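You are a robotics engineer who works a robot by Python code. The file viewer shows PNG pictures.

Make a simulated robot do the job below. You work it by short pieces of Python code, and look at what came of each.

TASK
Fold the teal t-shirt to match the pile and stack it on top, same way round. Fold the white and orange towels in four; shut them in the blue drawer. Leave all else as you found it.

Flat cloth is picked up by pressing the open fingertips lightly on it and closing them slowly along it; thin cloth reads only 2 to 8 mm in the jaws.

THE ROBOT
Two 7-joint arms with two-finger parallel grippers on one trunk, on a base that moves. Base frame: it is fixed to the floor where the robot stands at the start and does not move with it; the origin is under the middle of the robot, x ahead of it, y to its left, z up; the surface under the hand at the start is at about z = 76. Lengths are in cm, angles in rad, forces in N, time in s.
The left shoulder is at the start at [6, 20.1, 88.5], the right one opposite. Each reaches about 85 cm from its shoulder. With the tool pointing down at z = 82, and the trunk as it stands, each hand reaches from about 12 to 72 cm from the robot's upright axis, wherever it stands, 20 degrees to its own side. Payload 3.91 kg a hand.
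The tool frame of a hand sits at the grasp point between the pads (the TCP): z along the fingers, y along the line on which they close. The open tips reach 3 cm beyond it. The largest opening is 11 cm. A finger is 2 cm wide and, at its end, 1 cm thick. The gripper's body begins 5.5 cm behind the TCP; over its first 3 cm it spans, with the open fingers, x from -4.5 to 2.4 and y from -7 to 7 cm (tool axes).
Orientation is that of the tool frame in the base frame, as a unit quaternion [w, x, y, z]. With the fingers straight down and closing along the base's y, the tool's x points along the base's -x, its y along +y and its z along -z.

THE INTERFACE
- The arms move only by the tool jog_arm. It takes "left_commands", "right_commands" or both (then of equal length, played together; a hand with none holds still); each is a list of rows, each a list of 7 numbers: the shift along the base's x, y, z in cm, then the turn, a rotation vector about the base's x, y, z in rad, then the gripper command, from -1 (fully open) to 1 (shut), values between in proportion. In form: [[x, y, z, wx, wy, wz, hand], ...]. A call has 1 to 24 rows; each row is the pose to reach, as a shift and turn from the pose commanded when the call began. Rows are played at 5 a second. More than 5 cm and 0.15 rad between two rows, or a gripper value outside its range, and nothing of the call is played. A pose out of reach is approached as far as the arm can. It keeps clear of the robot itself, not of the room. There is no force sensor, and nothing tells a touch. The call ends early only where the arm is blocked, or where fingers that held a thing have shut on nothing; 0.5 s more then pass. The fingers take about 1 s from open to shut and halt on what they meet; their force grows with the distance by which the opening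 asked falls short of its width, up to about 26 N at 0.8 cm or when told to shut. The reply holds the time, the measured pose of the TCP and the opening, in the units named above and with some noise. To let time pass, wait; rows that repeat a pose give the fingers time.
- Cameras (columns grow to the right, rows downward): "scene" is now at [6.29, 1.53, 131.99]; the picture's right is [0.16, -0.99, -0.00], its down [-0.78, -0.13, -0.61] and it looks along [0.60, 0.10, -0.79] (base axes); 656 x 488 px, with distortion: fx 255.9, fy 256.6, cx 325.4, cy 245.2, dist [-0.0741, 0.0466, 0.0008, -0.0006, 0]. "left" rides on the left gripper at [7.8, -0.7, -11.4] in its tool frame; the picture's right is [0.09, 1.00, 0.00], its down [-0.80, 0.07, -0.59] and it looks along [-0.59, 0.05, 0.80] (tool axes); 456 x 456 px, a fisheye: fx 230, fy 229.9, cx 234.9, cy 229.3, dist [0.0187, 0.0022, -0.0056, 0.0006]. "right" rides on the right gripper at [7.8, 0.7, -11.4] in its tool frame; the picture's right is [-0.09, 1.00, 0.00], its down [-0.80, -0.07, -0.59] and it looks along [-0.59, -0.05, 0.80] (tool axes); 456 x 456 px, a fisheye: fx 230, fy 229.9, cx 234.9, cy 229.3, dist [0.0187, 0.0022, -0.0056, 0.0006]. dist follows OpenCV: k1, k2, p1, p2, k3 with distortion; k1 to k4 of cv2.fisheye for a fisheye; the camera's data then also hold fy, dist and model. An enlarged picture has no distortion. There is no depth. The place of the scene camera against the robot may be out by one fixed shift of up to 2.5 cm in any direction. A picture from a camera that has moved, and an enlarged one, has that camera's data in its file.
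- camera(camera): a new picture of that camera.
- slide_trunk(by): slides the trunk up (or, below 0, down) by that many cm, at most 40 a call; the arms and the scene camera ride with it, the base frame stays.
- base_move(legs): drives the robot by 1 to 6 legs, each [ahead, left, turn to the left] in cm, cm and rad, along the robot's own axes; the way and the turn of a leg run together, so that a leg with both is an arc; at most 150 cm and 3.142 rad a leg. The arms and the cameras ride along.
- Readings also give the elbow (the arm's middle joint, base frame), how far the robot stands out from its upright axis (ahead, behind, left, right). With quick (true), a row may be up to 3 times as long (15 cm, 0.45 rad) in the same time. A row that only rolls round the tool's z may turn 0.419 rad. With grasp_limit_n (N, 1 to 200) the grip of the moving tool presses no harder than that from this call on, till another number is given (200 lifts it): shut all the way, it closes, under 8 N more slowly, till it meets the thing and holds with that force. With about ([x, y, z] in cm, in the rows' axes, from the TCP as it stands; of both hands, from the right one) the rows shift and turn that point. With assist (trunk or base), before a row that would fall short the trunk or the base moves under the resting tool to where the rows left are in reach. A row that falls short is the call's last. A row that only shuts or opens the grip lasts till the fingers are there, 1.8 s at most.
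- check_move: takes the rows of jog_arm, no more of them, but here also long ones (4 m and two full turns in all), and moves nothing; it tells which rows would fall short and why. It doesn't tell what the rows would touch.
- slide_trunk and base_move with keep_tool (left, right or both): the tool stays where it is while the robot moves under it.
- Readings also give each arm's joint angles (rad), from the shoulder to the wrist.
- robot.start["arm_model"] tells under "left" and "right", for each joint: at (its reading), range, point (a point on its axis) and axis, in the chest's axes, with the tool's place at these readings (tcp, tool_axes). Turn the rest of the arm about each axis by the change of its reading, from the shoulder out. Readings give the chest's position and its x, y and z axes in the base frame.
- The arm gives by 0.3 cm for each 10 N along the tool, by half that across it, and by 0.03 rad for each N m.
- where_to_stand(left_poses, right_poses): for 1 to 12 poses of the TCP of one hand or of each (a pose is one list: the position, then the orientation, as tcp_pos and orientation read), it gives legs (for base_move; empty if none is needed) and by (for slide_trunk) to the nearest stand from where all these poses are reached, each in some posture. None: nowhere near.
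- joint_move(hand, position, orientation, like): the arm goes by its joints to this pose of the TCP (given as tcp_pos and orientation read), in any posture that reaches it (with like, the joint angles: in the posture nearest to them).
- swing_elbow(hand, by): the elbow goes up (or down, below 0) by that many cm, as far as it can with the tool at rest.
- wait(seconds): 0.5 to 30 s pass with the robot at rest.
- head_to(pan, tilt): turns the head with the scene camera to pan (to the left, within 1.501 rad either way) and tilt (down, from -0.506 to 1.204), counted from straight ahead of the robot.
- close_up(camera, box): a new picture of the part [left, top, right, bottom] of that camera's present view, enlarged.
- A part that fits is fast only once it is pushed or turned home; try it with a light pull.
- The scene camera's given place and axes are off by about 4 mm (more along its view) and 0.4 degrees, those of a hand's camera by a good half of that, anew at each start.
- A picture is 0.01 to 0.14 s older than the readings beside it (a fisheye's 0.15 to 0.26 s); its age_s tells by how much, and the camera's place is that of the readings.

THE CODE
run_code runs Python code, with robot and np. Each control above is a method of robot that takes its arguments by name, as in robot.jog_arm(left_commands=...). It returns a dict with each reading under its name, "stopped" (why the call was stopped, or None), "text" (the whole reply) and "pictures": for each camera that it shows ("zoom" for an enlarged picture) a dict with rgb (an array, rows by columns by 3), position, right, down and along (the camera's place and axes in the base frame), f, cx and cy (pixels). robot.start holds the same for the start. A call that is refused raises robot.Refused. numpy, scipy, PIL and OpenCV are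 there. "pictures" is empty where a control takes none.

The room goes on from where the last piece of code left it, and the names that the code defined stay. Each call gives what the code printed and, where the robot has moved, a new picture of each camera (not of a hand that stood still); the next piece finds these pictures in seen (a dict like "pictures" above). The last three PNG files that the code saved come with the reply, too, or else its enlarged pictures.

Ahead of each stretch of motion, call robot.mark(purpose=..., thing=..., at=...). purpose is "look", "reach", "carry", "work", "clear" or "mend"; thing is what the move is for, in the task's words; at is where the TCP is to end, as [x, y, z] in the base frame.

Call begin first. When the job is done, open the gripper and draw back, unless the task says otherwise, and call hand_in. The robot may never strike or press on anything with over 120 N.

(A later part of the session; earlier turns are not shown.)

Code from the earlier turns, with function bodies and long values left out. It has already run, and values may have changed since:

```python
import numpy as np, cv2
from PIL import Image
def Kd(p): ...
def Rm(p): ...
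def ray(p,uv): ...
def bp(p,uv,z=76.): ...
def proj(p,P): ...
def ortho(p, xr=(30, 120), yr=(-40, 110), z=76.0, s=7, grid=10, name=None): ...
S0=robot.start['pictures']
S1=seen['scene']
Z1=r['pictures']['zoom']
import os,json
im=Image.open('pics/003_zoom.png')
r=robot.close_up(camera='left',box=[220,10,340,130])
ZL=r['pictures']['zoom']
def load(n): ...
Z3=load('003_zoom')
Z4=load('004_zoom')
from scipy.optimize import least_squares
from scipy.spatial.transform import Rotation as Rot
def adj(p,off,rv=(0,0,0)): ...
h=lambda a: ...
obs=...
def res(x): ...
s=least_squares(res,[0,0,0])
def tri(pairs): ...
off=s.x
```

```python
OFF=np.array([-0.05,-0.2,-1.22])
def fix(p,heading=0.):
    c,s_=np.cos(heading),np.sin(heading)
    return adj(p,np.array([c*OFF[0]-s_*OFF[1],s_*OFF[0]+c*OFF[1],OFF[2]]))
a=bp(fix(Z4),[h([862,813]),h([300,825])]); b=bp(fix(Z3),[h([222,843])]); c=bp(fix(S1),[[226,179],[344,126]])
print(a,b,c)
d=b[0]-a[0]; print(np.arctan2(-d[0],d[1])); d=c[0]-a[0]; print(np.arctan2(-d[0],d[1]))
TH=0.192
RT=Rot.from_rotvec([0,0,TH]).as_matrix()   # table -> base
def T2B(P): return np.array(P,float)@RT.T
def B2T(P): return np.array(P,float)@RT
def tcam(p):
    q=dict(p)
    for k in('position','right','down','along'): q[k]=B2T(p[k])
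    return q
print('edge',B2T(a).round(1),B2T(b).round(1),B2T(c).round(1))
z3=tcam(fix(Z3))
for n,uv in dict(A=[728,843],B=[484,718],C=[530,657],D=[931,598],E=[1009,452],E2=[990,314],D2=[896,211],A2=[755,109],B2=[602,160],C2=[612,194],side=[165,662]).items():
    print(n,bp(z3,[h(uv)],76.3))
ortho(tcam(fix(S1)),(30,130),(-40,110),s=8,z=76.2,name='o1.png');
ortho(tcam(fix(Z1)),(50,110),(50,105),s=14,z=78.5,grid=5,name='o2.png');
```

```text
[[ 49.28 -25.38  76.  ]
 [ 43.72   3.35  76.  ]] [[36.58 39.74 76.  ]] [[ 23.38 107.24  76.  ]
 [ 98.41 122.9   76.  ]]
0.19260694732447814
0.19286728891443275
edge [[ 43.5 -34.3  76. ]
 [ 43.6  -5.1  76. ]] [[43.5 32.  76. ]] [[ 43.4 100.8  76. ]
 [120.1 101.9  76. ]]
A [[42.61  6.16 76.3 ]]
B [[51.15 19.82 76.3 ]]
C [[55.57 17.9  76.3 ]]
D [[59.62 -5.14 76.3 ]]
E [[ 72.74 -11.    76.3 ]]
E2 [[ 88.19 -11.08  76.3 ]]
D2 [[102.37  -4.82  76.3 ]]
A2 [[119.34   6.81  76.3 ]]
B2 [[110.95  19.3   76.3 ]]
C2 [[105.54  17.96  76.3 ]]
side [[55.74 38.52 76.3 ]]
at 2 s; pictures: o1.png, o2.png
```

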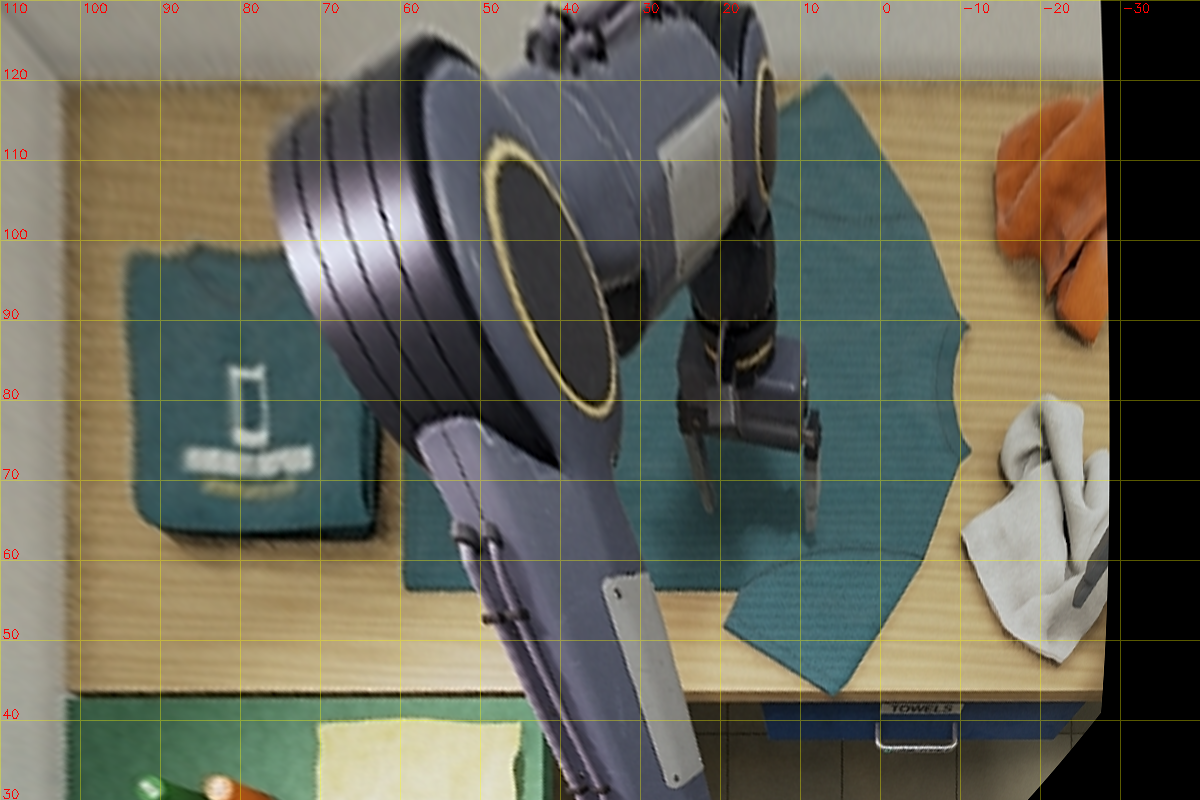

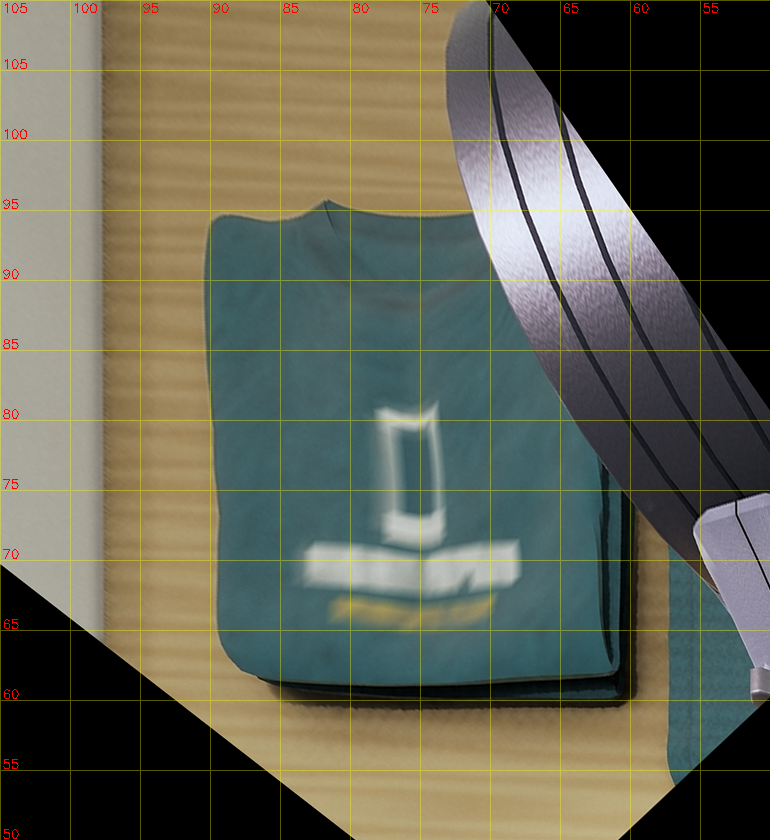

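```python
from scipy.interpolate import PchipInterpolator
from scipy.spatial.transform import Slerp
RD=Rot.from_matrix(np.diag([-1.,1,-1]))
RTr=Rot.from_matrix(RT)
def ori(yaw=0,tilt=0,az=0):
    # table frame, degrees. fingers lean by 'tilt' toward azimuth az
    a=np.radians(az); ax=np.array([np.sin(a),-np.cos(a),0])
    return Rot.from_rotvec(ax*np.radians(tilt))*Rot.from_rotvec([0,0,np.radians(yaw)])*RD
def q2R(q): return Rot.from_quat([q[1],q[2],q[3],q[0]])
def R2q(R): q=R.as_quat(); return [float(q[3]),float(q[0]),float(q[1]),float(q[2])]
ST={}; CMD={}
def upd(r):
    for k,v in r.items():
        if k not in('pictures','text','arm_model'): ST[k]=v
def meas(hd):
    R=RTr.inv()*q2R(ST[hd+'_orientation']); p=B2T(ST[hd+'_tcp_pos'])
    return p+R.apply([0,0,3]),R
def sync(hands=('left','right')):
    for hd in hands:
        p,R=meas(hd); CMD[hd]=[p,R,CMD[hd][2] if hd in CMD else 11.]
def basepose():
    x,y,hh=ST['robot x, y, heading']; p=B2T([x,y,0]); return np.array([p[0],p[1],hh-TH])
def show():
    for hd in('left','right'):
        p,R=meas(hd); c=CMD[hd]
        print(hd,'tip',p.round(2),'err',(p-c[0]).round(2),'rot err %.3f'%(R*c[1].inv()).magnitude(),'open',ST[hd+'_opening'],'q',ST[hd+'_joint angles'],'elbow',B2T(ST[hd+'_elbow']).round(0))
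    print('base',basepose().round(3),'chest z',ST['chest position'][2],'t',ST['time'],'stopped',ST.get('stopped'))
def interp(start,wps):
    # wps: list of (row, tip, R, opening); None keeps the last value. smooth through them
    ts=[0];P=[start[0]];Rs=[start[1]];G=[start[2]]
    for t,p,R,g in wps:
        ts.append(t);P.append(P[-1] if p is None else np.array(p,float));Rs.append(Rs[-1] if R is None else R);G.append(G[-1] if g is None else g)
    n=int(round(ts[-1])); t=np.arange(1,n+1)
    pp=PchipInterpolator(ts,np.array(P))(t) if len(ts)>2 else np.array(P[0])+np.outer(t/ts[-1],P[1]-P[0])
    rr=Slerp(ts,Rot.concatenate(Rs))(np.minimum(t,ts[-1])); gg=np.interp(t,ts,G)
    return [(pp[i],rr[i],gg[i]) for i in range(n)]
def torows(start,seq,grip=None):
    p0=T2B(start[0]-start[1].apply([0,0,3])); R0=RTr*start[1]; rows=[]
    for p,R,g in seq:
        d=T2B(p-R.apply([0,0,3]))-p0; w=((RTr*R)*R0.inv()).as_rotvec()
        rows.append([*map(float,d),*map(float,w),float(np.clip(1-2*g/11,-1,1))])
    return rows
def steps(start,seq):
    a=[start]+list(seq)
    return (max(np.linalg.norm((a[i+1][0]-a[i+1][1].apply([0,0,3]))-(a[i][0]-a[i][1].apply([0,0,3]))) for i in range(len(seq))),max((a[i+1][1]*a[i][1].inv()).magnitude() for i in range(len(seq))))
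def play(seqs,check=False,**kw):
    n=max(len(s) for s in seqs.values())
    for hd in seqs:
        seqs[hd]=list(seqs[hd])+[seqs[hd][-1]]*(n-len(seqs[hd]))
        m=steps(CMD[hd],seqs[hd])
        if check: print(hd,'rows',n,'max step %.2f %.3f'%m)
        elif not kw.get('quick'): assert m[0]<=5 and m[1]<=.15,(hd,m)
    if check:
        idx=list(range(n)) if n<=24 else list(np.linspace(0,n-1,24).round().astype(int))
        r=robot.check_move(**{hd+'_commands':torows(CMD[hd],[seqs[hd][i] for i in idx]) for hd in seqs}); print(r['text']); return r
    k=int(np.ceil(n/24)); cuts=np.linspace(0,n,k+1).round().astype(int)
    for a,b in zip(cuts[:-1],cuts[1:]):
        r=robot.jog_arm(**{hd+'_commands':torows(CMD[hd],seqs[hd][a:b]) for hd in seqs},**kw); upd(r)
        for hd in seqs: CMD[hd]=list(seqs[hd][b-1])
        if r['stopped']:
            print('STOPPED',r['text']); sync(list(seqs)); break
    return r
def go(L=None,R=None,check=False,**kw):
    seqs={}
    if L: seqs['left']=interp(CMD['left'],L)
    if R: seqs['right']=interp(CMD['right'],R)
    return play(seqs,check,**kw)
def mark(purpose,thing,tip):
    robot.mark(purpose=purpose,thing=thing,at=[round(float(a),1) for a in T2B(np.array(tip,float)+[0,0,3])])
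def cam(name):
    p=robot.camera(camera=name)['pictures'][name]
    return tcam(fix(p,ST['robot x, y, heading'][2]) if name=='scene' else p)
def zoom(name,box):
    p=robot.close_up(camera=name,box=[int(round(b)) for b in box])['pictures']['zoom']
    return tcam(fix(p,ST['robot x, y, heading'][2]) if name=='scene' else p)
upd(robot.start); sync(); show()
go(L=[(14,[57,56,86],ori(-90),6),(18,[57,56,76],None,None),(24,[39,57,81],None,None)],R=[(14,[47,5,84],ori(-33),6),(18,[47,5,76],None,None),(24,[30,6,84],None,None)],check=True);
```

```text
left tip [61.99 14.56 79.09] err [0. 0. 0.] rot err 0.000 open 11.01 q [-0.045, 0.723, -0.105, 1.176, -0.297, 1.244, 0.061] elbow [ 33.  22. 113.]
right tip [ 47.09 -26.3   83.41] err [0. 0. 0.] rot err 0.000 open 11.01 q [-0.251, 0.545, -0.065, 1.445, -0.326, 1.239, 0.314] elbow [ 18. -30. 117.]
base [-0.093 -0.165 -0.194] chest z 88.5 t 0.0 stopped None
left rows 24 max step 5.36 0.098
right rows 24 max step 5.29 0.027
every row is in reach
at 2 s; pictures: scene
```

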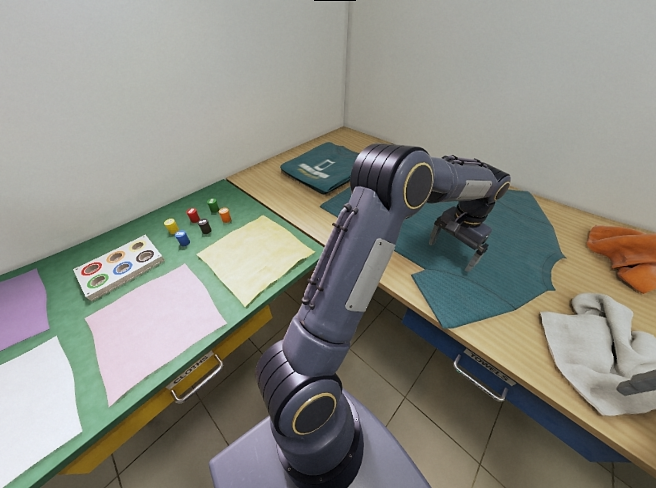

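```python
mark('reach','teal t-shirt',[62,14.6,93])
r=robot.slide_trunk(by=14); upd(r)
r=robot.head_to(pan=0.5,tilt=0.95); upd(r); sync(); show()
S2=cam('scene'); ortho(S2,(30,125),(-40,105),s=8,z=76.2,name='o1.png');
```

```text
left tip [62.01 14.57 93.11] err [0. 0. 0.] rot err 0.000 open 11.01 q [-0.042, 0.723, -0.101, 1.175, -0.298, 1.248, 0.063] elbow [ 33.  22. 127.]
right tip [ 47.11 -26.31  97.38] err [0. 0. 0.] rot err 0.000 open 11.01 q [-0.253, 0.545, -0.07, 1.445, -0.325, 1.239, 0.312] elbow [ 18. -30. 131.]
base [-0.093 -0.165 -0.194] chest z 102.47 t 5.1 stopped None
at 5 s; pictures: scene, right, left, o1.png
```

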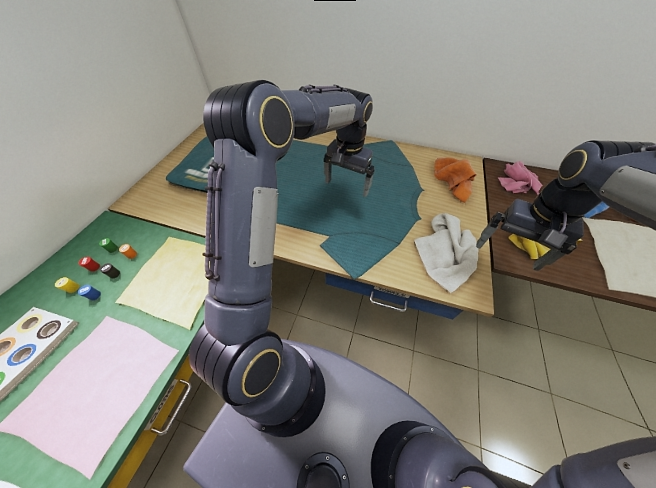

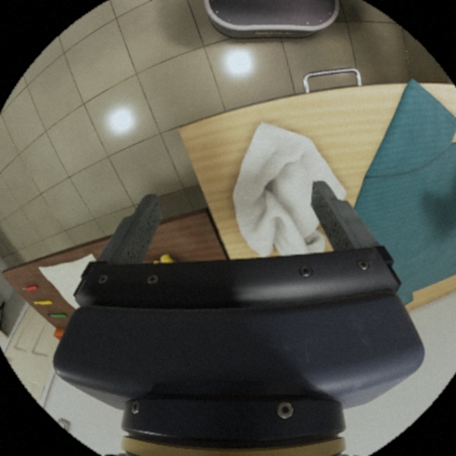

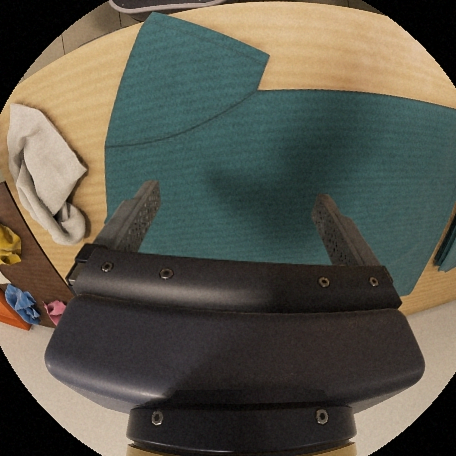

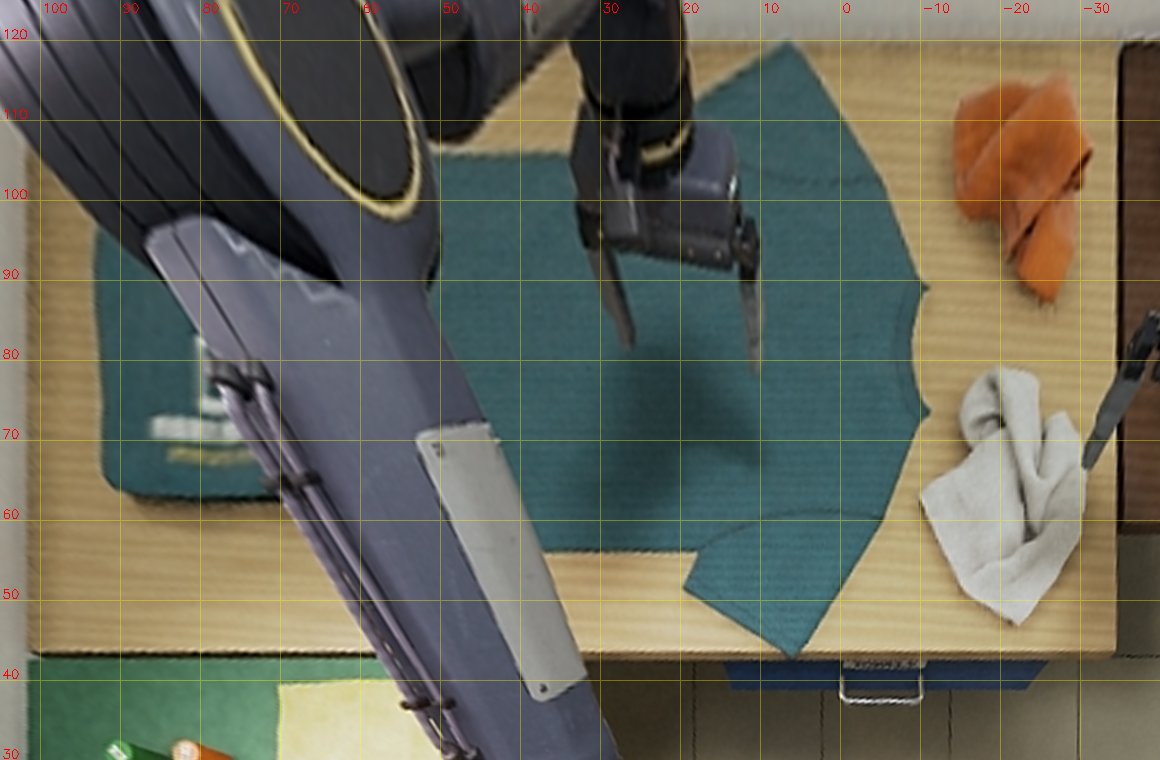

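```python
mark('reach','teal t-shirt',[57.9,56.5,76])
r=go(L=[(15,[58,54,89],ori(-76),6.5)],R=[(15,[47.5,3.5,86],ori(-30),6.5)]); show()
CL=cam('left'); CR=cam('right')
Z=zoom('left',[0,100,170,270]); Image.fromarray((np.clip((Z['rgb']/255.)**0.7,0,1)*255).astype(np.uint8)).resize((912,912),Image.LANCZOS).save('z1.png'); ZB=Z
ortho(CL,(40,80),(40,80),s=18,z=76.2,grid=5,name='o1.png');
ortho(CR,(35,70),(-15,25),s=18,z=76.2,grid=5,name='o2.png');
```

```text
left tip [57.86 53.99 89.08] err [-0.14 -0.01  0.08] rot err 0.001 open 6.51 q [0.784, 0.782, 0.086, 0.768, -0.325, 1.36, -1.833] elbow [ 31.  39. 119.]
right tip [47.41  3.59 86.13] err [-0.09  0.09  0.13] rot err 0.006 open 6.54 q [-0.744, 1.038, -0.082, 1.297, -0.23, 1.047, 1.161] elbow [ 25. -13. 125.]
base [-0.093 -0.165 -0.194] chest z 102.48 t 9.2 stopped None
at 9 s; pictures: scene, right, left, z1.png, o1.png, o2.png
```

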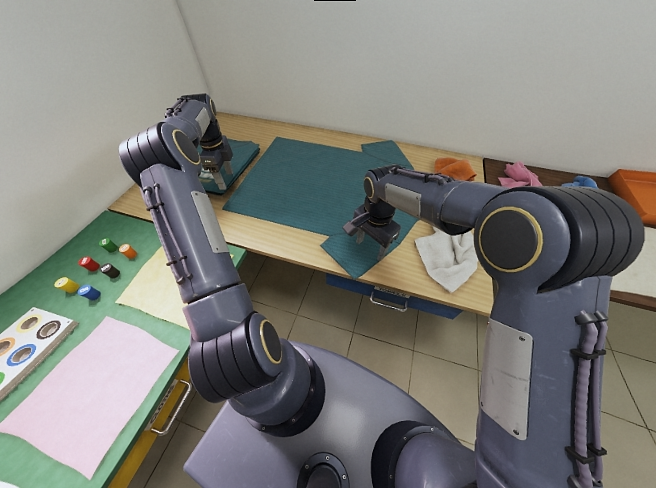

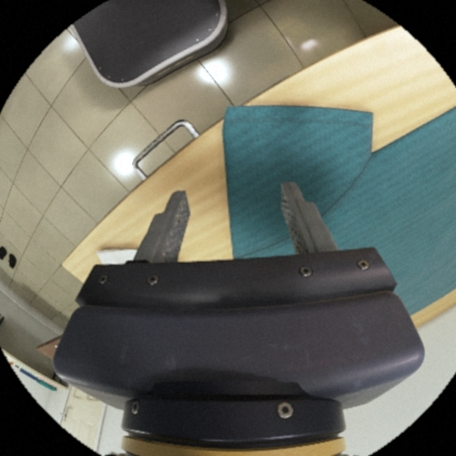

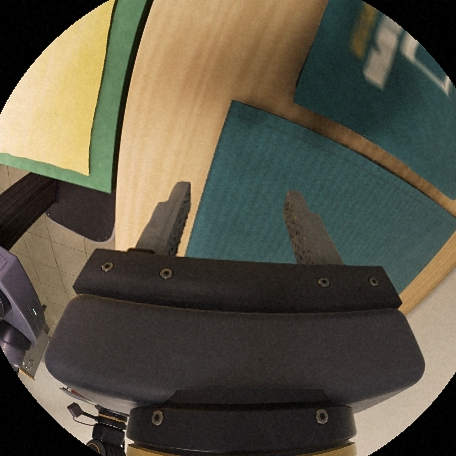

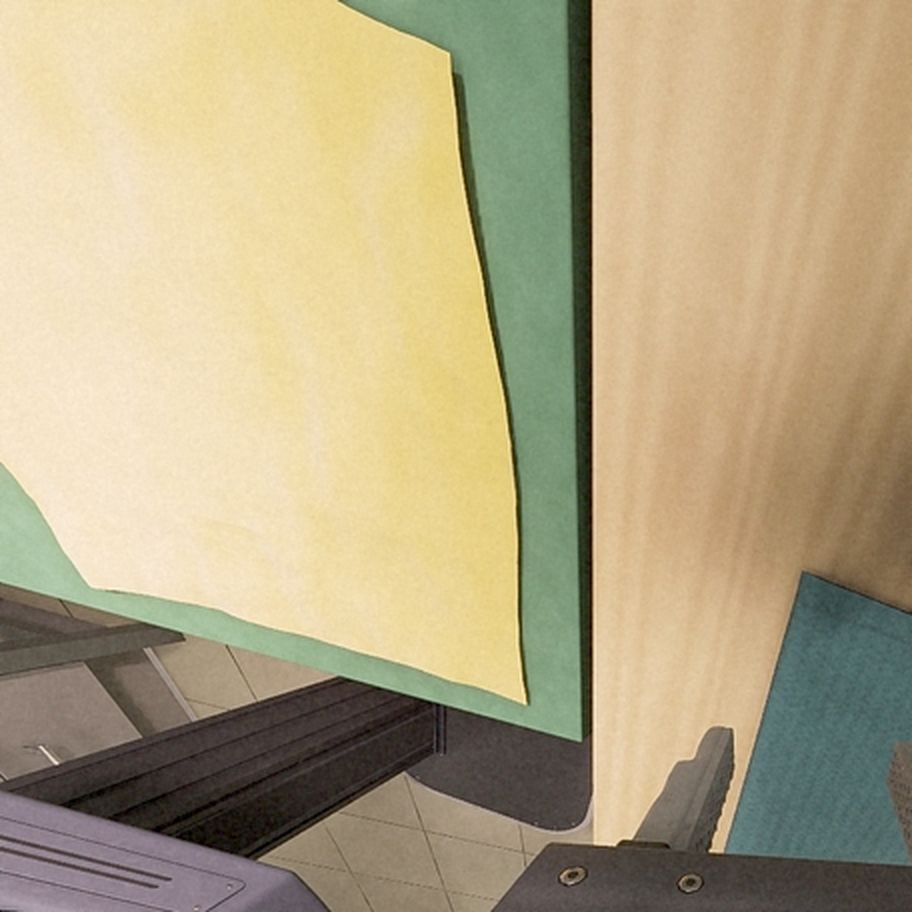

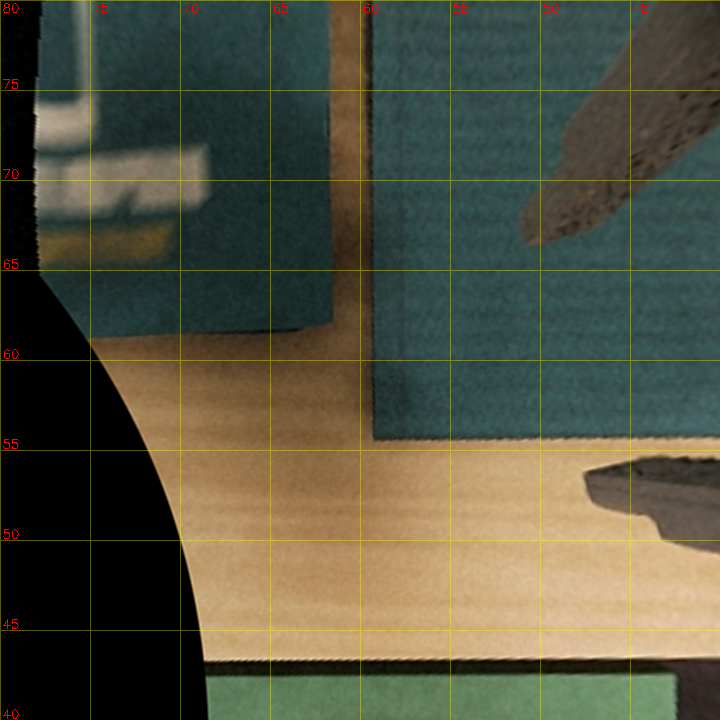

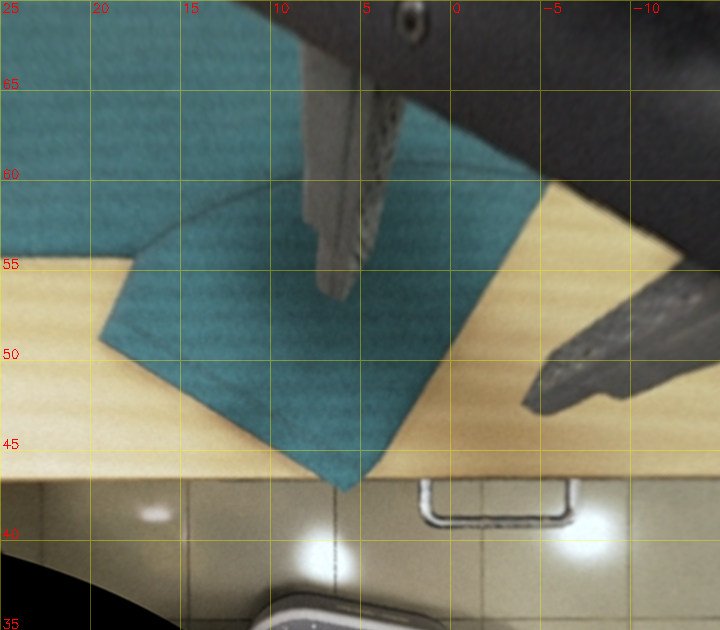

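```python
def virt(p,target,f=500,size=(700,700),up=(0,0,1),name=None,gamma=1.):
    o=np.array(p['position']); a=np.array(target,float)-o; a/=np.linalg.norm(a)
    rt=np.cross(a,up); rt/=np.linalg.norm(rt); dn=np.cross(a,rt)
    W,H=size; rr,cc=np.mgrid[0:H,0:W]
    P=o+a*100+((cc-W/2)/f*100)[...,None]*rt+((rr-H/2)/f*100)[...,None]*dn
    uv=proj(p,P.reshape(-1,3)).reshape(H,W,2).astype(np.float32)
    im=cv2.remap(np.ascontiguousarray(p['rgb']),uv[...,0],uv[...,1],cv2.INTER_CUBIC)
    im=(np.clip((im/255.)**gamma,0,1)*255).astype(np.uint8)
    q=dict(position=o,right=rt,down=dn,along=a,f=f,cx=W/2,cy=H/2,rgb=im)
    if name: Image.fromarray(im).save(name)
    return q
Zb=zoom('left',[0,170,110,400])
V=virt(Zb,[0,0,70],f=700,size=(900,900),name='z1.png',gamma=.6)
print(CL['position'])
for z in (25,30,35): print(z,bp(ZB,[h([440,705]),h([440,755]),h([560,828]),h([408,775])],z))
S3=cam('scene'); Zp=zoom('scene',[160,120,290,217]); Image.fromarray(Zp['rgb']).resize((1312,978),Image.LANCZOS).save('z2.png')
Zq=zoom('left',[270,0,456,220]); ortho(Zq,(55,100),(55,95),s=18,z=78.5,grid=5,name='o1.png');
```

```text
[ 55.22164535  61.34979612 103.47      ]
25 [[ -9.72   6.34  25.  ]
 [-12.43  -7.5   25.  ]
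 [ 13.31 -22.18  25.  ]
 [-21.03 -16.32  25.  ]]
30 [[ -5.58   9.85  30.  ]
 [ -8.12  -3.11  30.  ]
 [ 15.98 -16.86  30.  ]
 [-16.17 -11.37  30.  ]]
35 [[ -1.44  13.35  35.  ]
 [ -3.81   1.27  35.  ]
 [ 18.65 -11.54  35.  ]
 [-11.31  -6.42  35.  ]]
at 9 s; pictures: z1.png, z2.png, o1.png
```

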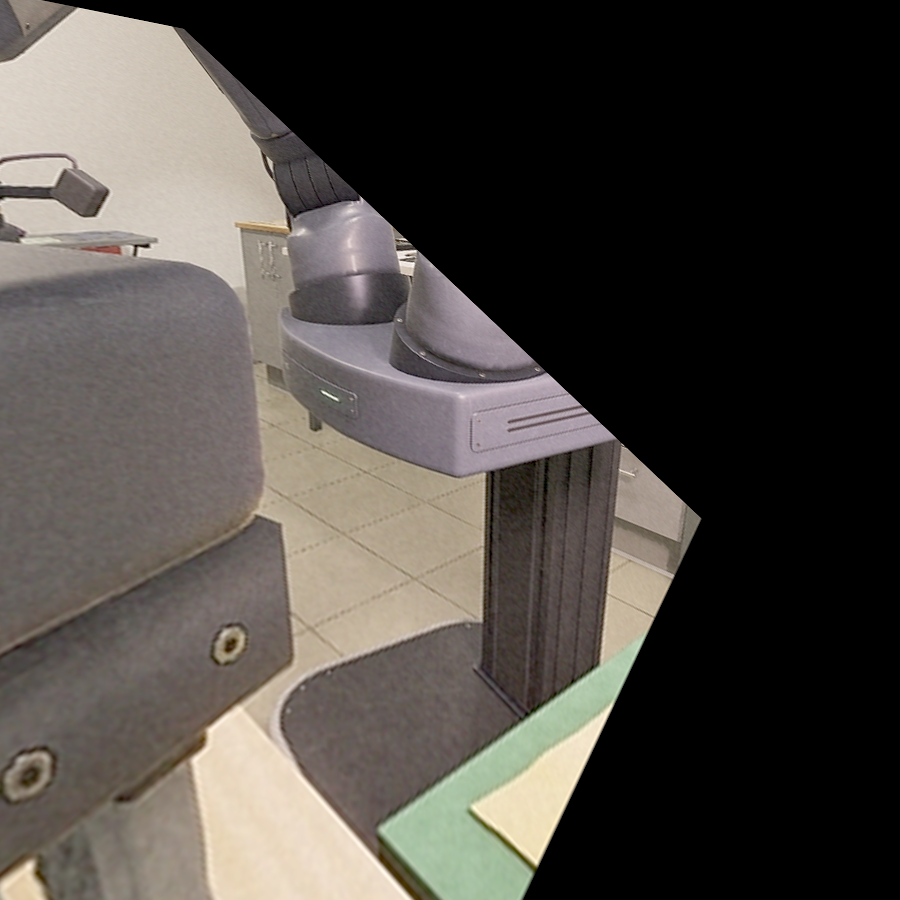

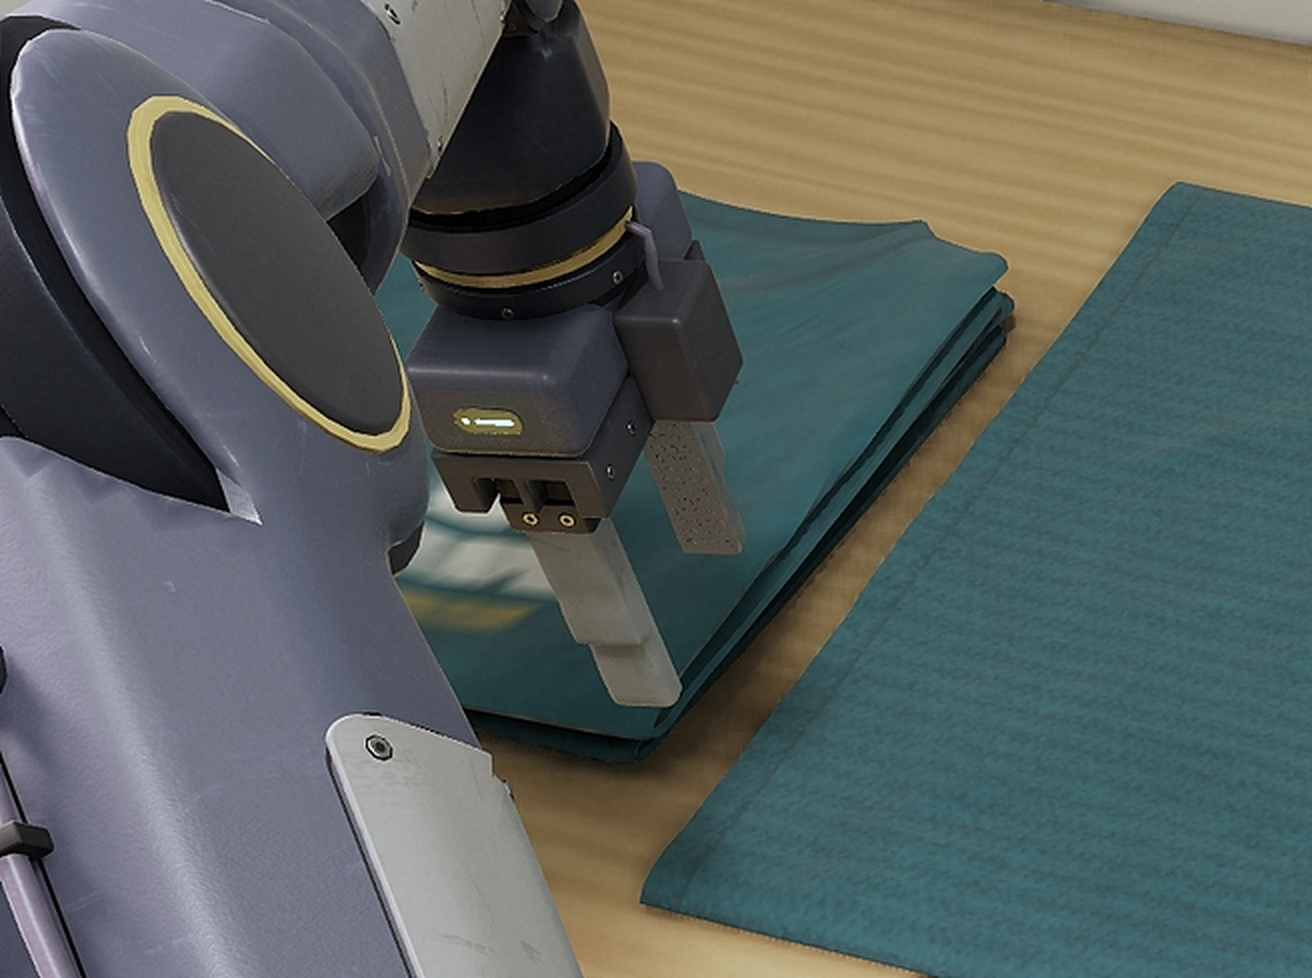

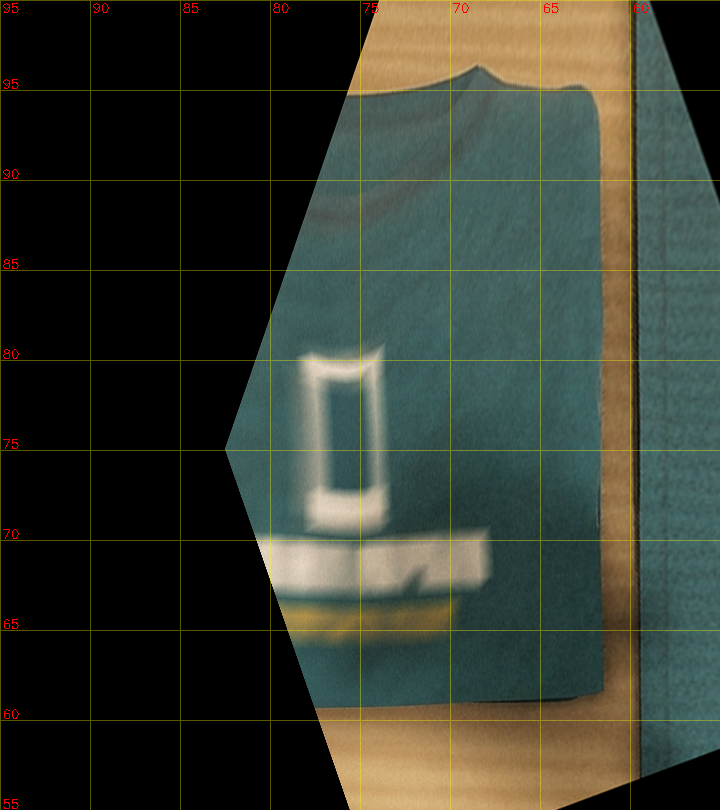

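```python
Sx=S3
print(tri([(V,[460,392]),(Sx,[262,352])]))
for uv in ([460,392],[460,477],[615,440],[300,410],[283,310]):
    d=ray(V,[uv])[0]; o=V['position']
    print(uv,[ (o+d*t/np.hypot(d[0],d[1])).round(1) for t in (54,57,60,70,80)])
print('plate rear-left corner from head',bp(S3,[[184,468],[226,404],[290,340]],85))
mark('reach','teal t-shirt',[57.7,56.5,76])
r=go(L=[(4,[57.7,56.5,81],ori(-90),5.2),(7,[57.7,56.5,76.7],None,None),(9,[57.7,56.5,76.15],None,None)],R=[(4,[47.5,4.9,80],ori(-33),5.2),(7,[47.5,4.9,76.7],None,None),(9,[47.5,4.9,76.15],None,None)]); show()
```

```text
(array([14.92, 19.68, 85.5 ]), [1.21, 1.21])
[460, 392] [array([18.5, 21.8, 86.6]), array([16.5, 19.6, 85.7]), array([14.4, 17.4, 84.7]), array([ 7.6, 10. , 81.6]), array([ 0.8,  2.7, 78.5])]
[460, 477] [array([18.5, 21.8, 79.1]), array([16.4, 19.6, 77.8]), array([14.4, 17.4, 76.4]), array([ 7.6, 10.1, 71.9]), array([ 0.8,  2.7, 67.4])]
[615, 440] [array([10.4, 31.3, 83.1]), array([ 7.9, 29.6, 82. ]), array([ 5.4, 28. , 80.8]), array([-2.9, 22.4, 77.1]), array([-11.2,  16.8,  73.3])]
[300, 410] [array([28.8, 14.2, 85.5]), array([27.4, 11.6, 84.5]), array([25.9,  9. , 83.5]), array([21. ,  0.3, 80.2]), array([16.1, -8.4, 76.9])]
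[283, 310] [array([29.4, 13.9, 93.5]), array([27.9, 11.3, 92.9]), array([26.5,  8.7, 92.4]), array([21.7, -0.1, 90.5]), array([16.9, -8.9, 88.7])]
plate rear-left corner from head [[-7.98 25.34 85.  ]
 [ 2.71 23.24 85.  ]
 [18.47 15.7  85.  ]]
left tip [57.57 56.52 76.26] err [-0.13  0.02  0.11] rot err 0.005 open 5.19 q [0.881, 1.0, 0.113, 0.726, -0.354, 1.168, -2.115] elbow [ 33.  42. 112.]
right tip [47.4   4.93 76.28] err [-0.1   0.03  0.13] rot err 0.007 open 5.25 q [-0.733, 1.232, -0.112, 1.29, -0.225, 0.853, 1.23] elbow [ 28.  -9. 120.]
base [-0.093 -0.165 -0.194] chest z 102.49 t 11.3 stopped None
at 11 s; pictures: scene, right, left
```

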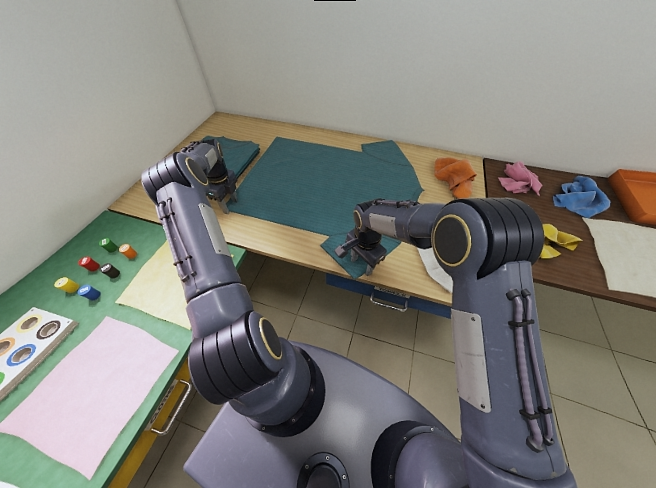

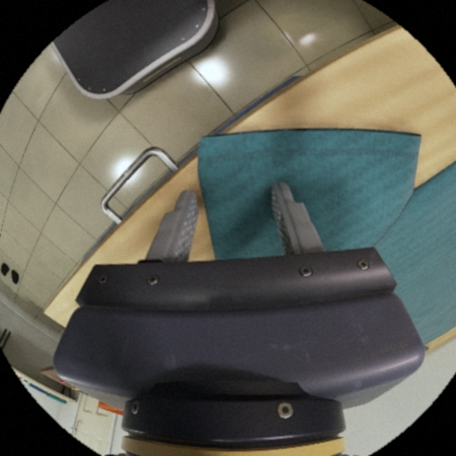

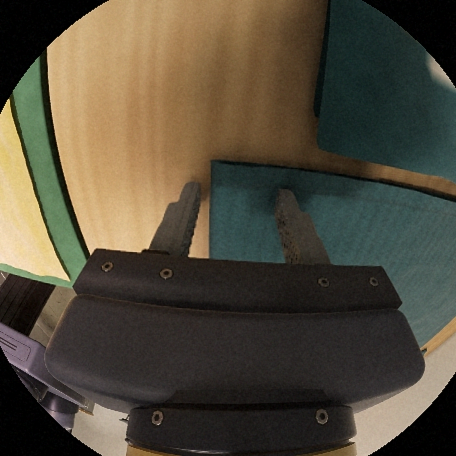

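```python
r=go(L=[(2,[57.7,56.5,75.8],None,None)],R=[(2,[47.5,4.9,75.8],None,None)]); show()
```

```text
left tip [57.6  56.54 76.21] err [-0.1   0.04  0.41] rot err 0.008 open 5.19 q [0.883, 1.005, 0.115, 0.723, -0.353, 1.166, -2.117] elbow [ 33.  42. 112.]
right tip [47.45  4.95 76.19] err [-0.05  0.05  0.39] rot err 0.008 open 5.22 q [-0.731, 1.236, -0.11, 1.288, -0.223, 0.848, 1.23] elbow [ 28.  -9. 120.]
base [-0.093 -0.165 -0.194] chest z 102.5 t 12.0 stopped None
at 12 s; pictures: scene
```

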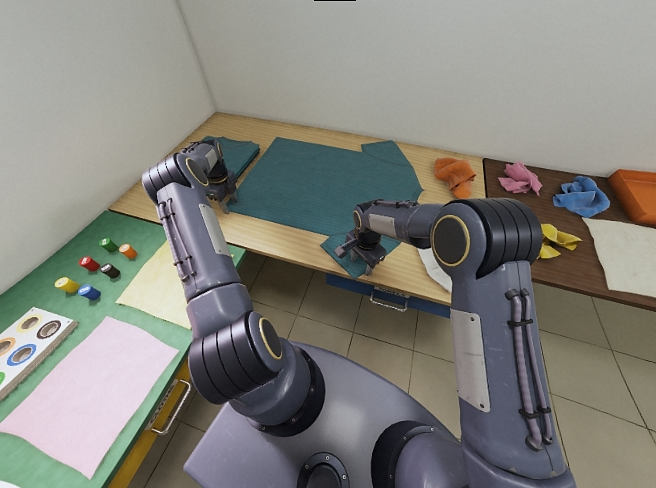

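```python
mark('work','teal t-shirt',[57.7,56.5,76])
r=go(L=[(1,[57.7,56.5,75.92],None,4.7),(7,None,None,1.4),(8,None,None,0),(10,None,None,0)],R=[(1,[47.5,4.9,75.92],None,4.7),(7,None,None,1.4),(8,None,None,0),(10,None,None,0)]); show()
def pair(boxL=[150,110,330,290],boxR=[150,110,330,290],g=.7,name='z1.png'):
    ims=[]
    for hd,b in(('left',boxL),('right',boxR)):
        if b is None: continue
        Z=zoom(hd,b); ims.append(np.array(Image.fromarray((np.clip((Z['rgb']/255.)**g,0,1)*255).astype(np.uint8)).resize((640,640),Image.LANCZOS)))
    Image.fromarray(np.hstack(ims)).save(name)
pair()
```

```text
left tip [57.69 56.46 76.24] err [-0.01 -0.04  0.32] rot err 0.005 open 0.48 q [0.88, 1.007, 0.113, 0.716, -0.354, 1.175, -2.119] elbow [ 33.  42. 112.]
right tip [47.46  5.01 76.22] err [-0.04  0.11  0.3 ] rot err 0.006 open 0.51 q [-0.728, 1.236, -0.106, 1.286, -0.22, 0.853, 1.227] elbow [ 28. -10. 120.]
base [-0.093 -0.165 -0.194] chest z 102.47 t 20.1 stopped None
at 20 s; pictures: scene, right, left, z1.png
```

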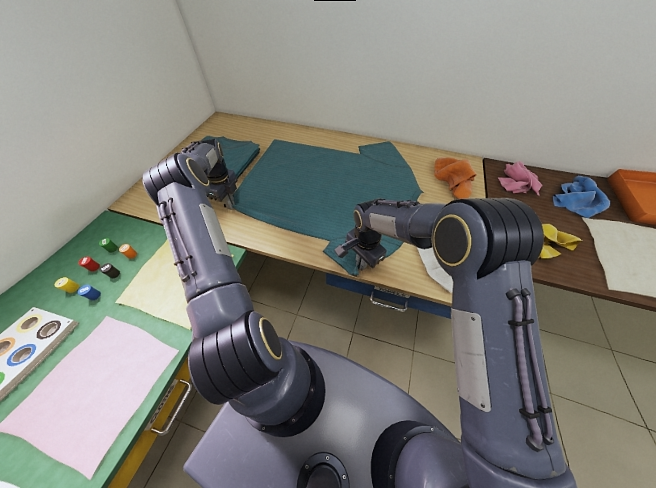

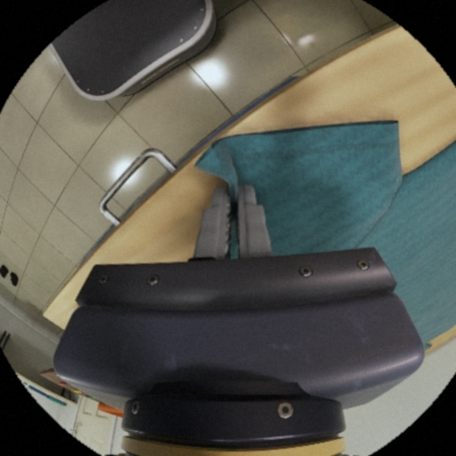

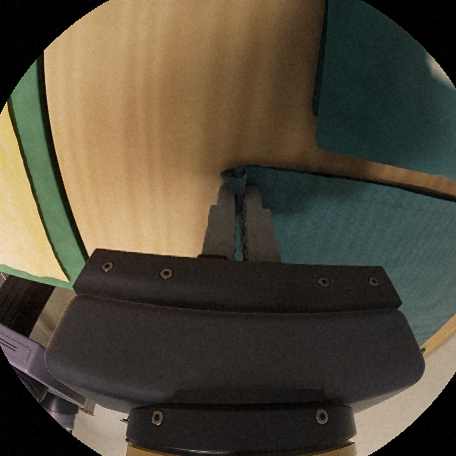

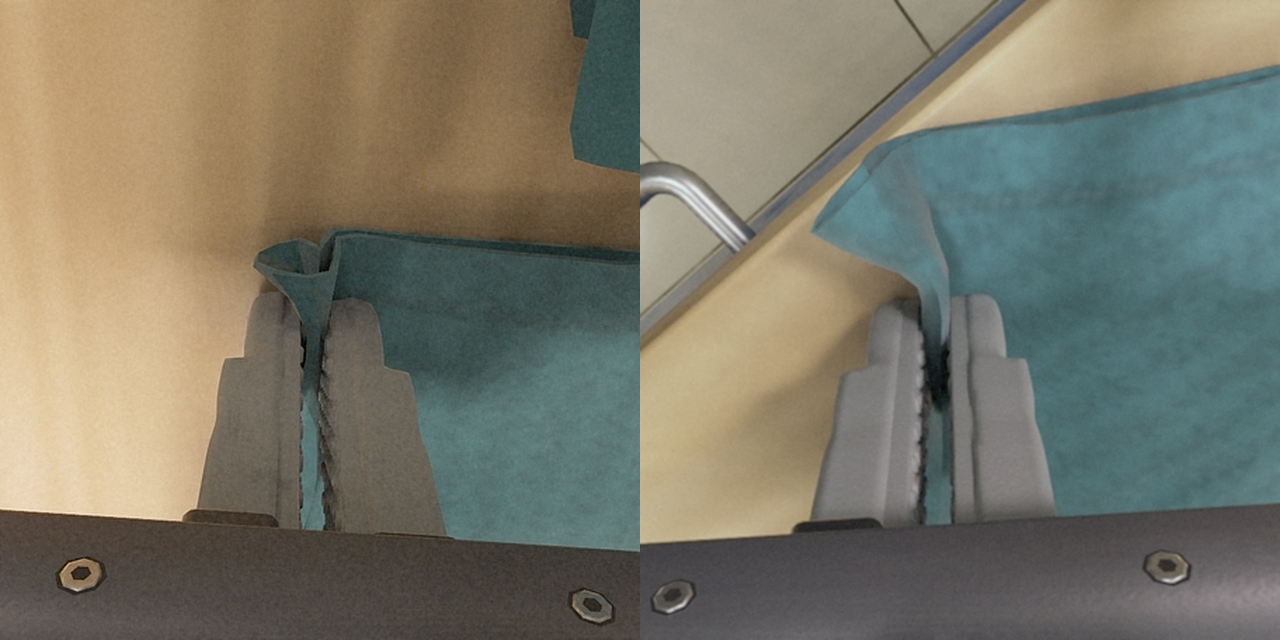

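```python
Zs=zoom('scene',[200,115,440,294]); ortho(Zs,(35,125),(-20,70),s=11,z=76.2,grid=5,name='o1.png');
```

```text
at 20 s; pictures: o1.png
```

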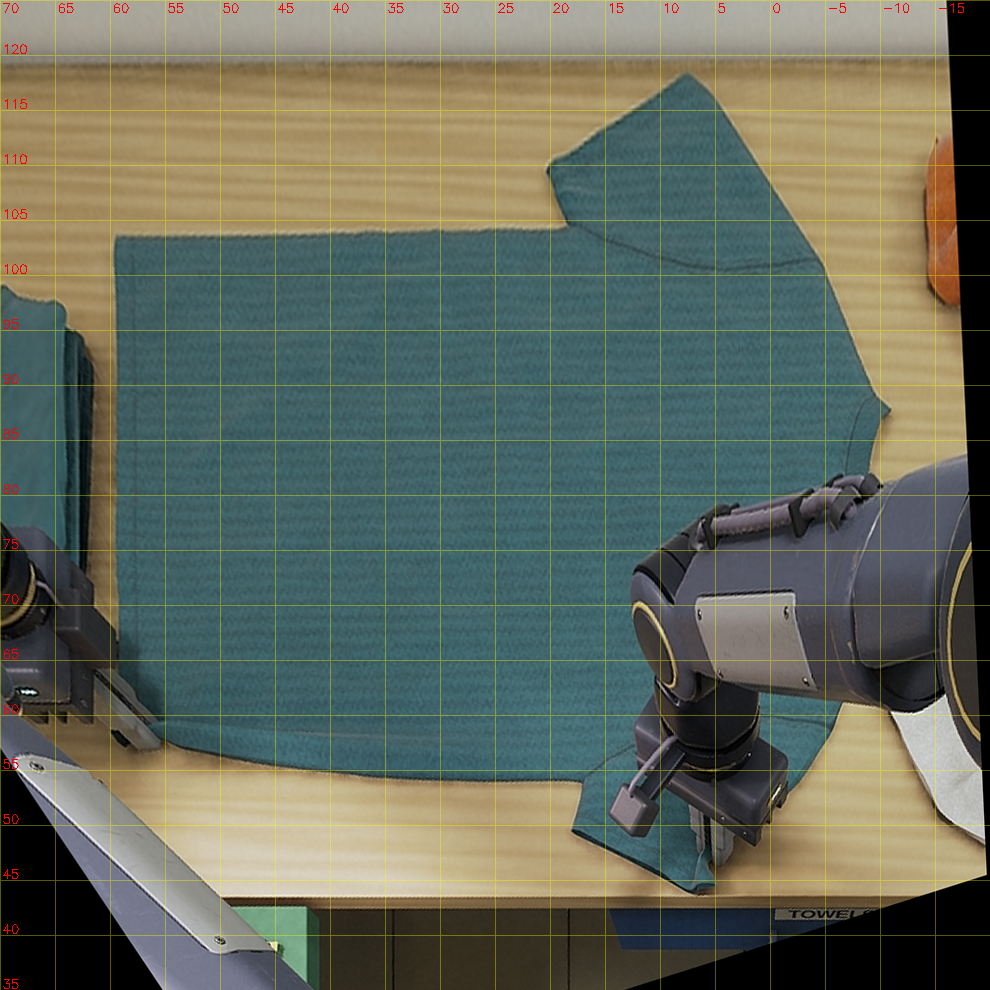

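```python
def leg_to(u,v,hd):
    b=basepose(); d=np.array([u,v])-b[:2]; dt=hd-b[2]; a=-(b[2]+dt/2)
    w=np.array([[np.cos(a),-np.sin(a)],[np.sin(a),np.cos(a)]])@d/np.sinc(dt/2/np.pi)
    return [float(w[0]),float(w[1]),float(dt)]
def check_at(stand,cz,L=None,R=None):
    b=basepose(); Q=Rot.from_rotvec([0,0,b[2]-stand[2]]); kw={}
    for hd,ps in(('left',L),('right',R)):
        if ps is None: continue
        seq=[(Q.apply(np.array(p,float)-[stand[0],stand[1],cz])+[b[0],b[1],ST['chest position'][2]],Q*Rr,CMD[hd][2]) for p,Rr in ps]
        kw[hd+'_commands']=torows(CMD[hd],seq)
    print(robot.check_move(**kw)['text'])
def arcL(th):
    t=np.radians(th); return [64.0-6.2*np.cos(t),56.5,76.2+5.6*np.sin(t)+1.6*(th/180)**2], ori(-90,-45*max(0,(th-40)/140))
def arcR(th):
    t=np.radians(th); return [64.9-17.4*np.cos(t),4.9+2.3*min(1,th/120),76.2+15*np.sin(t)+1.2*(th/180)**2], ori(-33+43*max(0,(th-30)/150),-30*max(0,(th-60)/120))
go(L=[(i+1,*arcL(6*(i+1)),0) for i in range(10)],R=[(i+1,*arcR(6*(i+1)),0) for i in range(10)],check=True)
ths=[60,80,100,120,140,160,180]
check_at((29,20,0),110,[arcL(t) for t in ths],[arcR(t) for t in ths])
print(leg_to(29,20,0))
```

```text
left rows 10 max step 0.88 0.034
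right rows 10 max step 1.86 0.030
left hand would fall short: row 10 (row 10: joint 4 at its end (1 is at the shoulder); short by 0.4 cm and 0.017 rad; no clear posture reaches the last pose from here; it does with the base 10.0 cm ahead and 0.0 to the left; it does with the tool turned by [0.209, -0.14, -0.017] rad about the base axes; with assist the robot looks for a place from which the rows are in reach)
every row is in reach
[27.045913547289757, 22.92400325333078, 0.194]
at 20 s; pictures: scene
```

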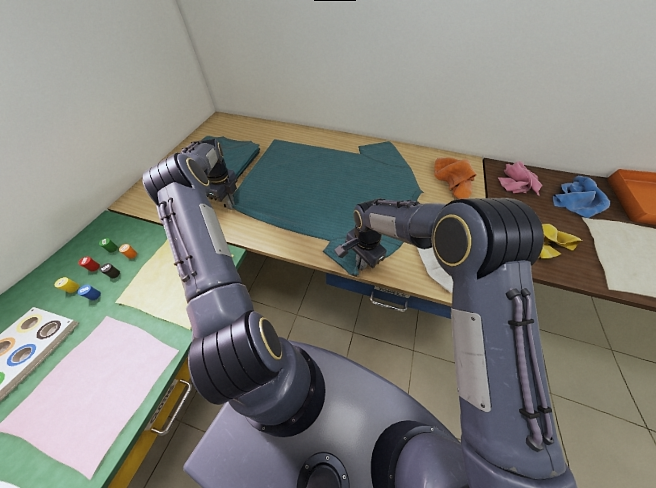

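```python
def arcL(th):
    t=np.radians(th); return [64.0-6.2*np.cos(t),56.5,76.2+5.6*np.sin(t)+1.6*(th/180)**2], ori(-90,-45*max(0,(th-50)/130))
mark('work','teal t-shirt',arcR(180)[0])
r=go(L=[(i+1,*arcL(4.8*(i+1)),0) for i in range(10)],R=[(i+1,*arcR(6*(i+1)),0) for i in range(10)]); show()
r=robot.slide_trunk(by=7.5,keep_tool='both'); upd(r); show()
```

```text
left tip [59.78 56.51 80.51] err [-0.07  0.01  0.03] rot err 0.003 open 0.45 q [0.834, 1.019, 0.113, 0.559, -0.353, 1.325, -2.122] elbow [ 34.  41. 112.]
right tip [56.12  6.09 89.45] err [-0.08  0.04  0.13] rot err 0.005 open 0.48 q [-0.693, 1.278, -0.061, 0.7, -0.215, 1.388, 0.969] elbow [ 30. -10. 119.]
base [-0.093 -0.165 -0.194] chest z 102.47 t 22.6 stopped None
left tip [59.76 56.53 80.41] err [-0.09  0.03 -0.07] rot err 0.003 open 0.45 q [0.864, 1.148, 0.126, 0.531, -0.372, 1.22, -2.122] elbow [ 34.  41. 115.]
right tip [56.11  6.1  89.33] err [-0.09  0.05  0.01] rot err 0.005 open 0.48 q [-0.658, 1.36, -0.051, 0.775, -0.239, 1.227, 0.986] elbow [ 31. -10. 124.]
base [-0.093 -0.165 -0.194] chest z 109.86 t 24.4 stopped None
at 25 s; pictures: scene, right, left
```

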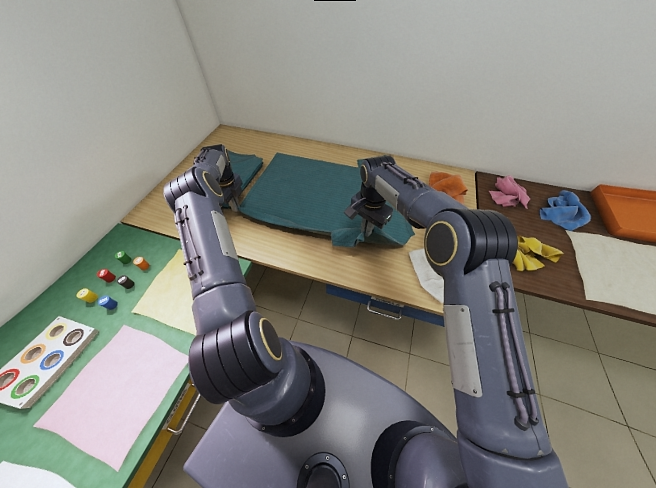

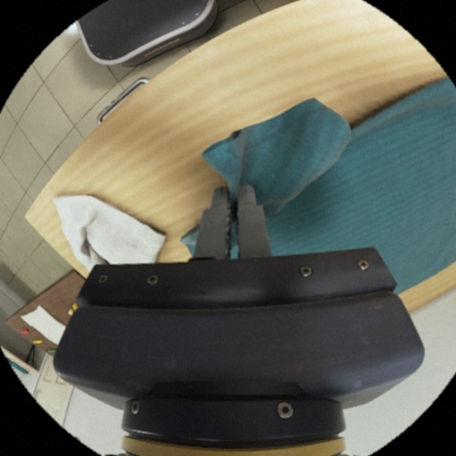

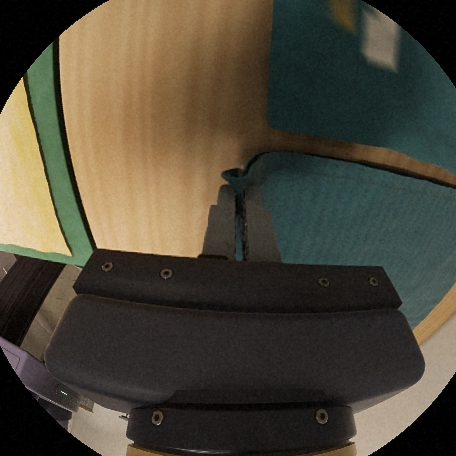

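```python
r=robot.base_move(legs=[leg_to(29,20,0)],keep_tool='both'); upd(r); print(r['text']); show()
r=robot.head_to(pan=0.05,tilt=1.05); upd(r)
S=cam('scene'); ortho(S,(35,125),(-35,100),s=8,z=76.2,grid=10,name='o1.png');
```

```text
time: 32.4
left_tcp_pos: [47.77, 66.63, 83.57]
left_orientation: [0.001, 0.633, 0.774, -0.001]
left_opening: 0.45
left_joint angles: [0.428, 0.559, -0.208, 2.19, -0.73, 0.267, -1.477]
left_elbow: [39.4, 65.7, 134.2]
right_tcp_pos: [54.42, 16.57, 92.49]
right_orientation: [-0.002, 0.111, 0.994, -0.001]
right_opening: 0.48
right_joint angles: [-0.648, 0.438, -0.384, 2.456, -0.443, 0.417, 1.134]
right_elbow: [46.7, 6.5, 141.6]
trunk travel left (down, up): [-54.3, 4.7]
robot x, y, heading: [24.77, 25.15, 0.201]
stands out: [36.0, 29.0, 46.0, 30.0]
chest position: [25.18, 25.08, 109.85]
chest axes: [[0.9791, 0.2032, -0.0014], [-0.2032, 0.9791, -0.0007], [0.0013, 0.0009, 1.0]]
head pan, tilt: [0.499, 0.949]
left tip [59.61 56.28 80.57] err [-0.25 -0.22  0.09] rot err 0.008 open 0.45 q [0.428, 0.559, -0.208, 2.19, -0.73, 0.267, -1.477] elbow [ 51.  57. 134.]
right tip [56.57  5.88 89.49] err [ 0.37 -0.17  0.17] rot err 0.012 open 0.48 q [-0.648, 0.438, -0.384, 2.456, -0.443, 0.417, 1.134] elbow [ 47.  -3. 142.]
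base [2.9114e+01 1.9961e+01 9.0000e-03] chest z 109.85 t 32.4 stopped None
at 34 s; pictures: scene, right, o1.png
```

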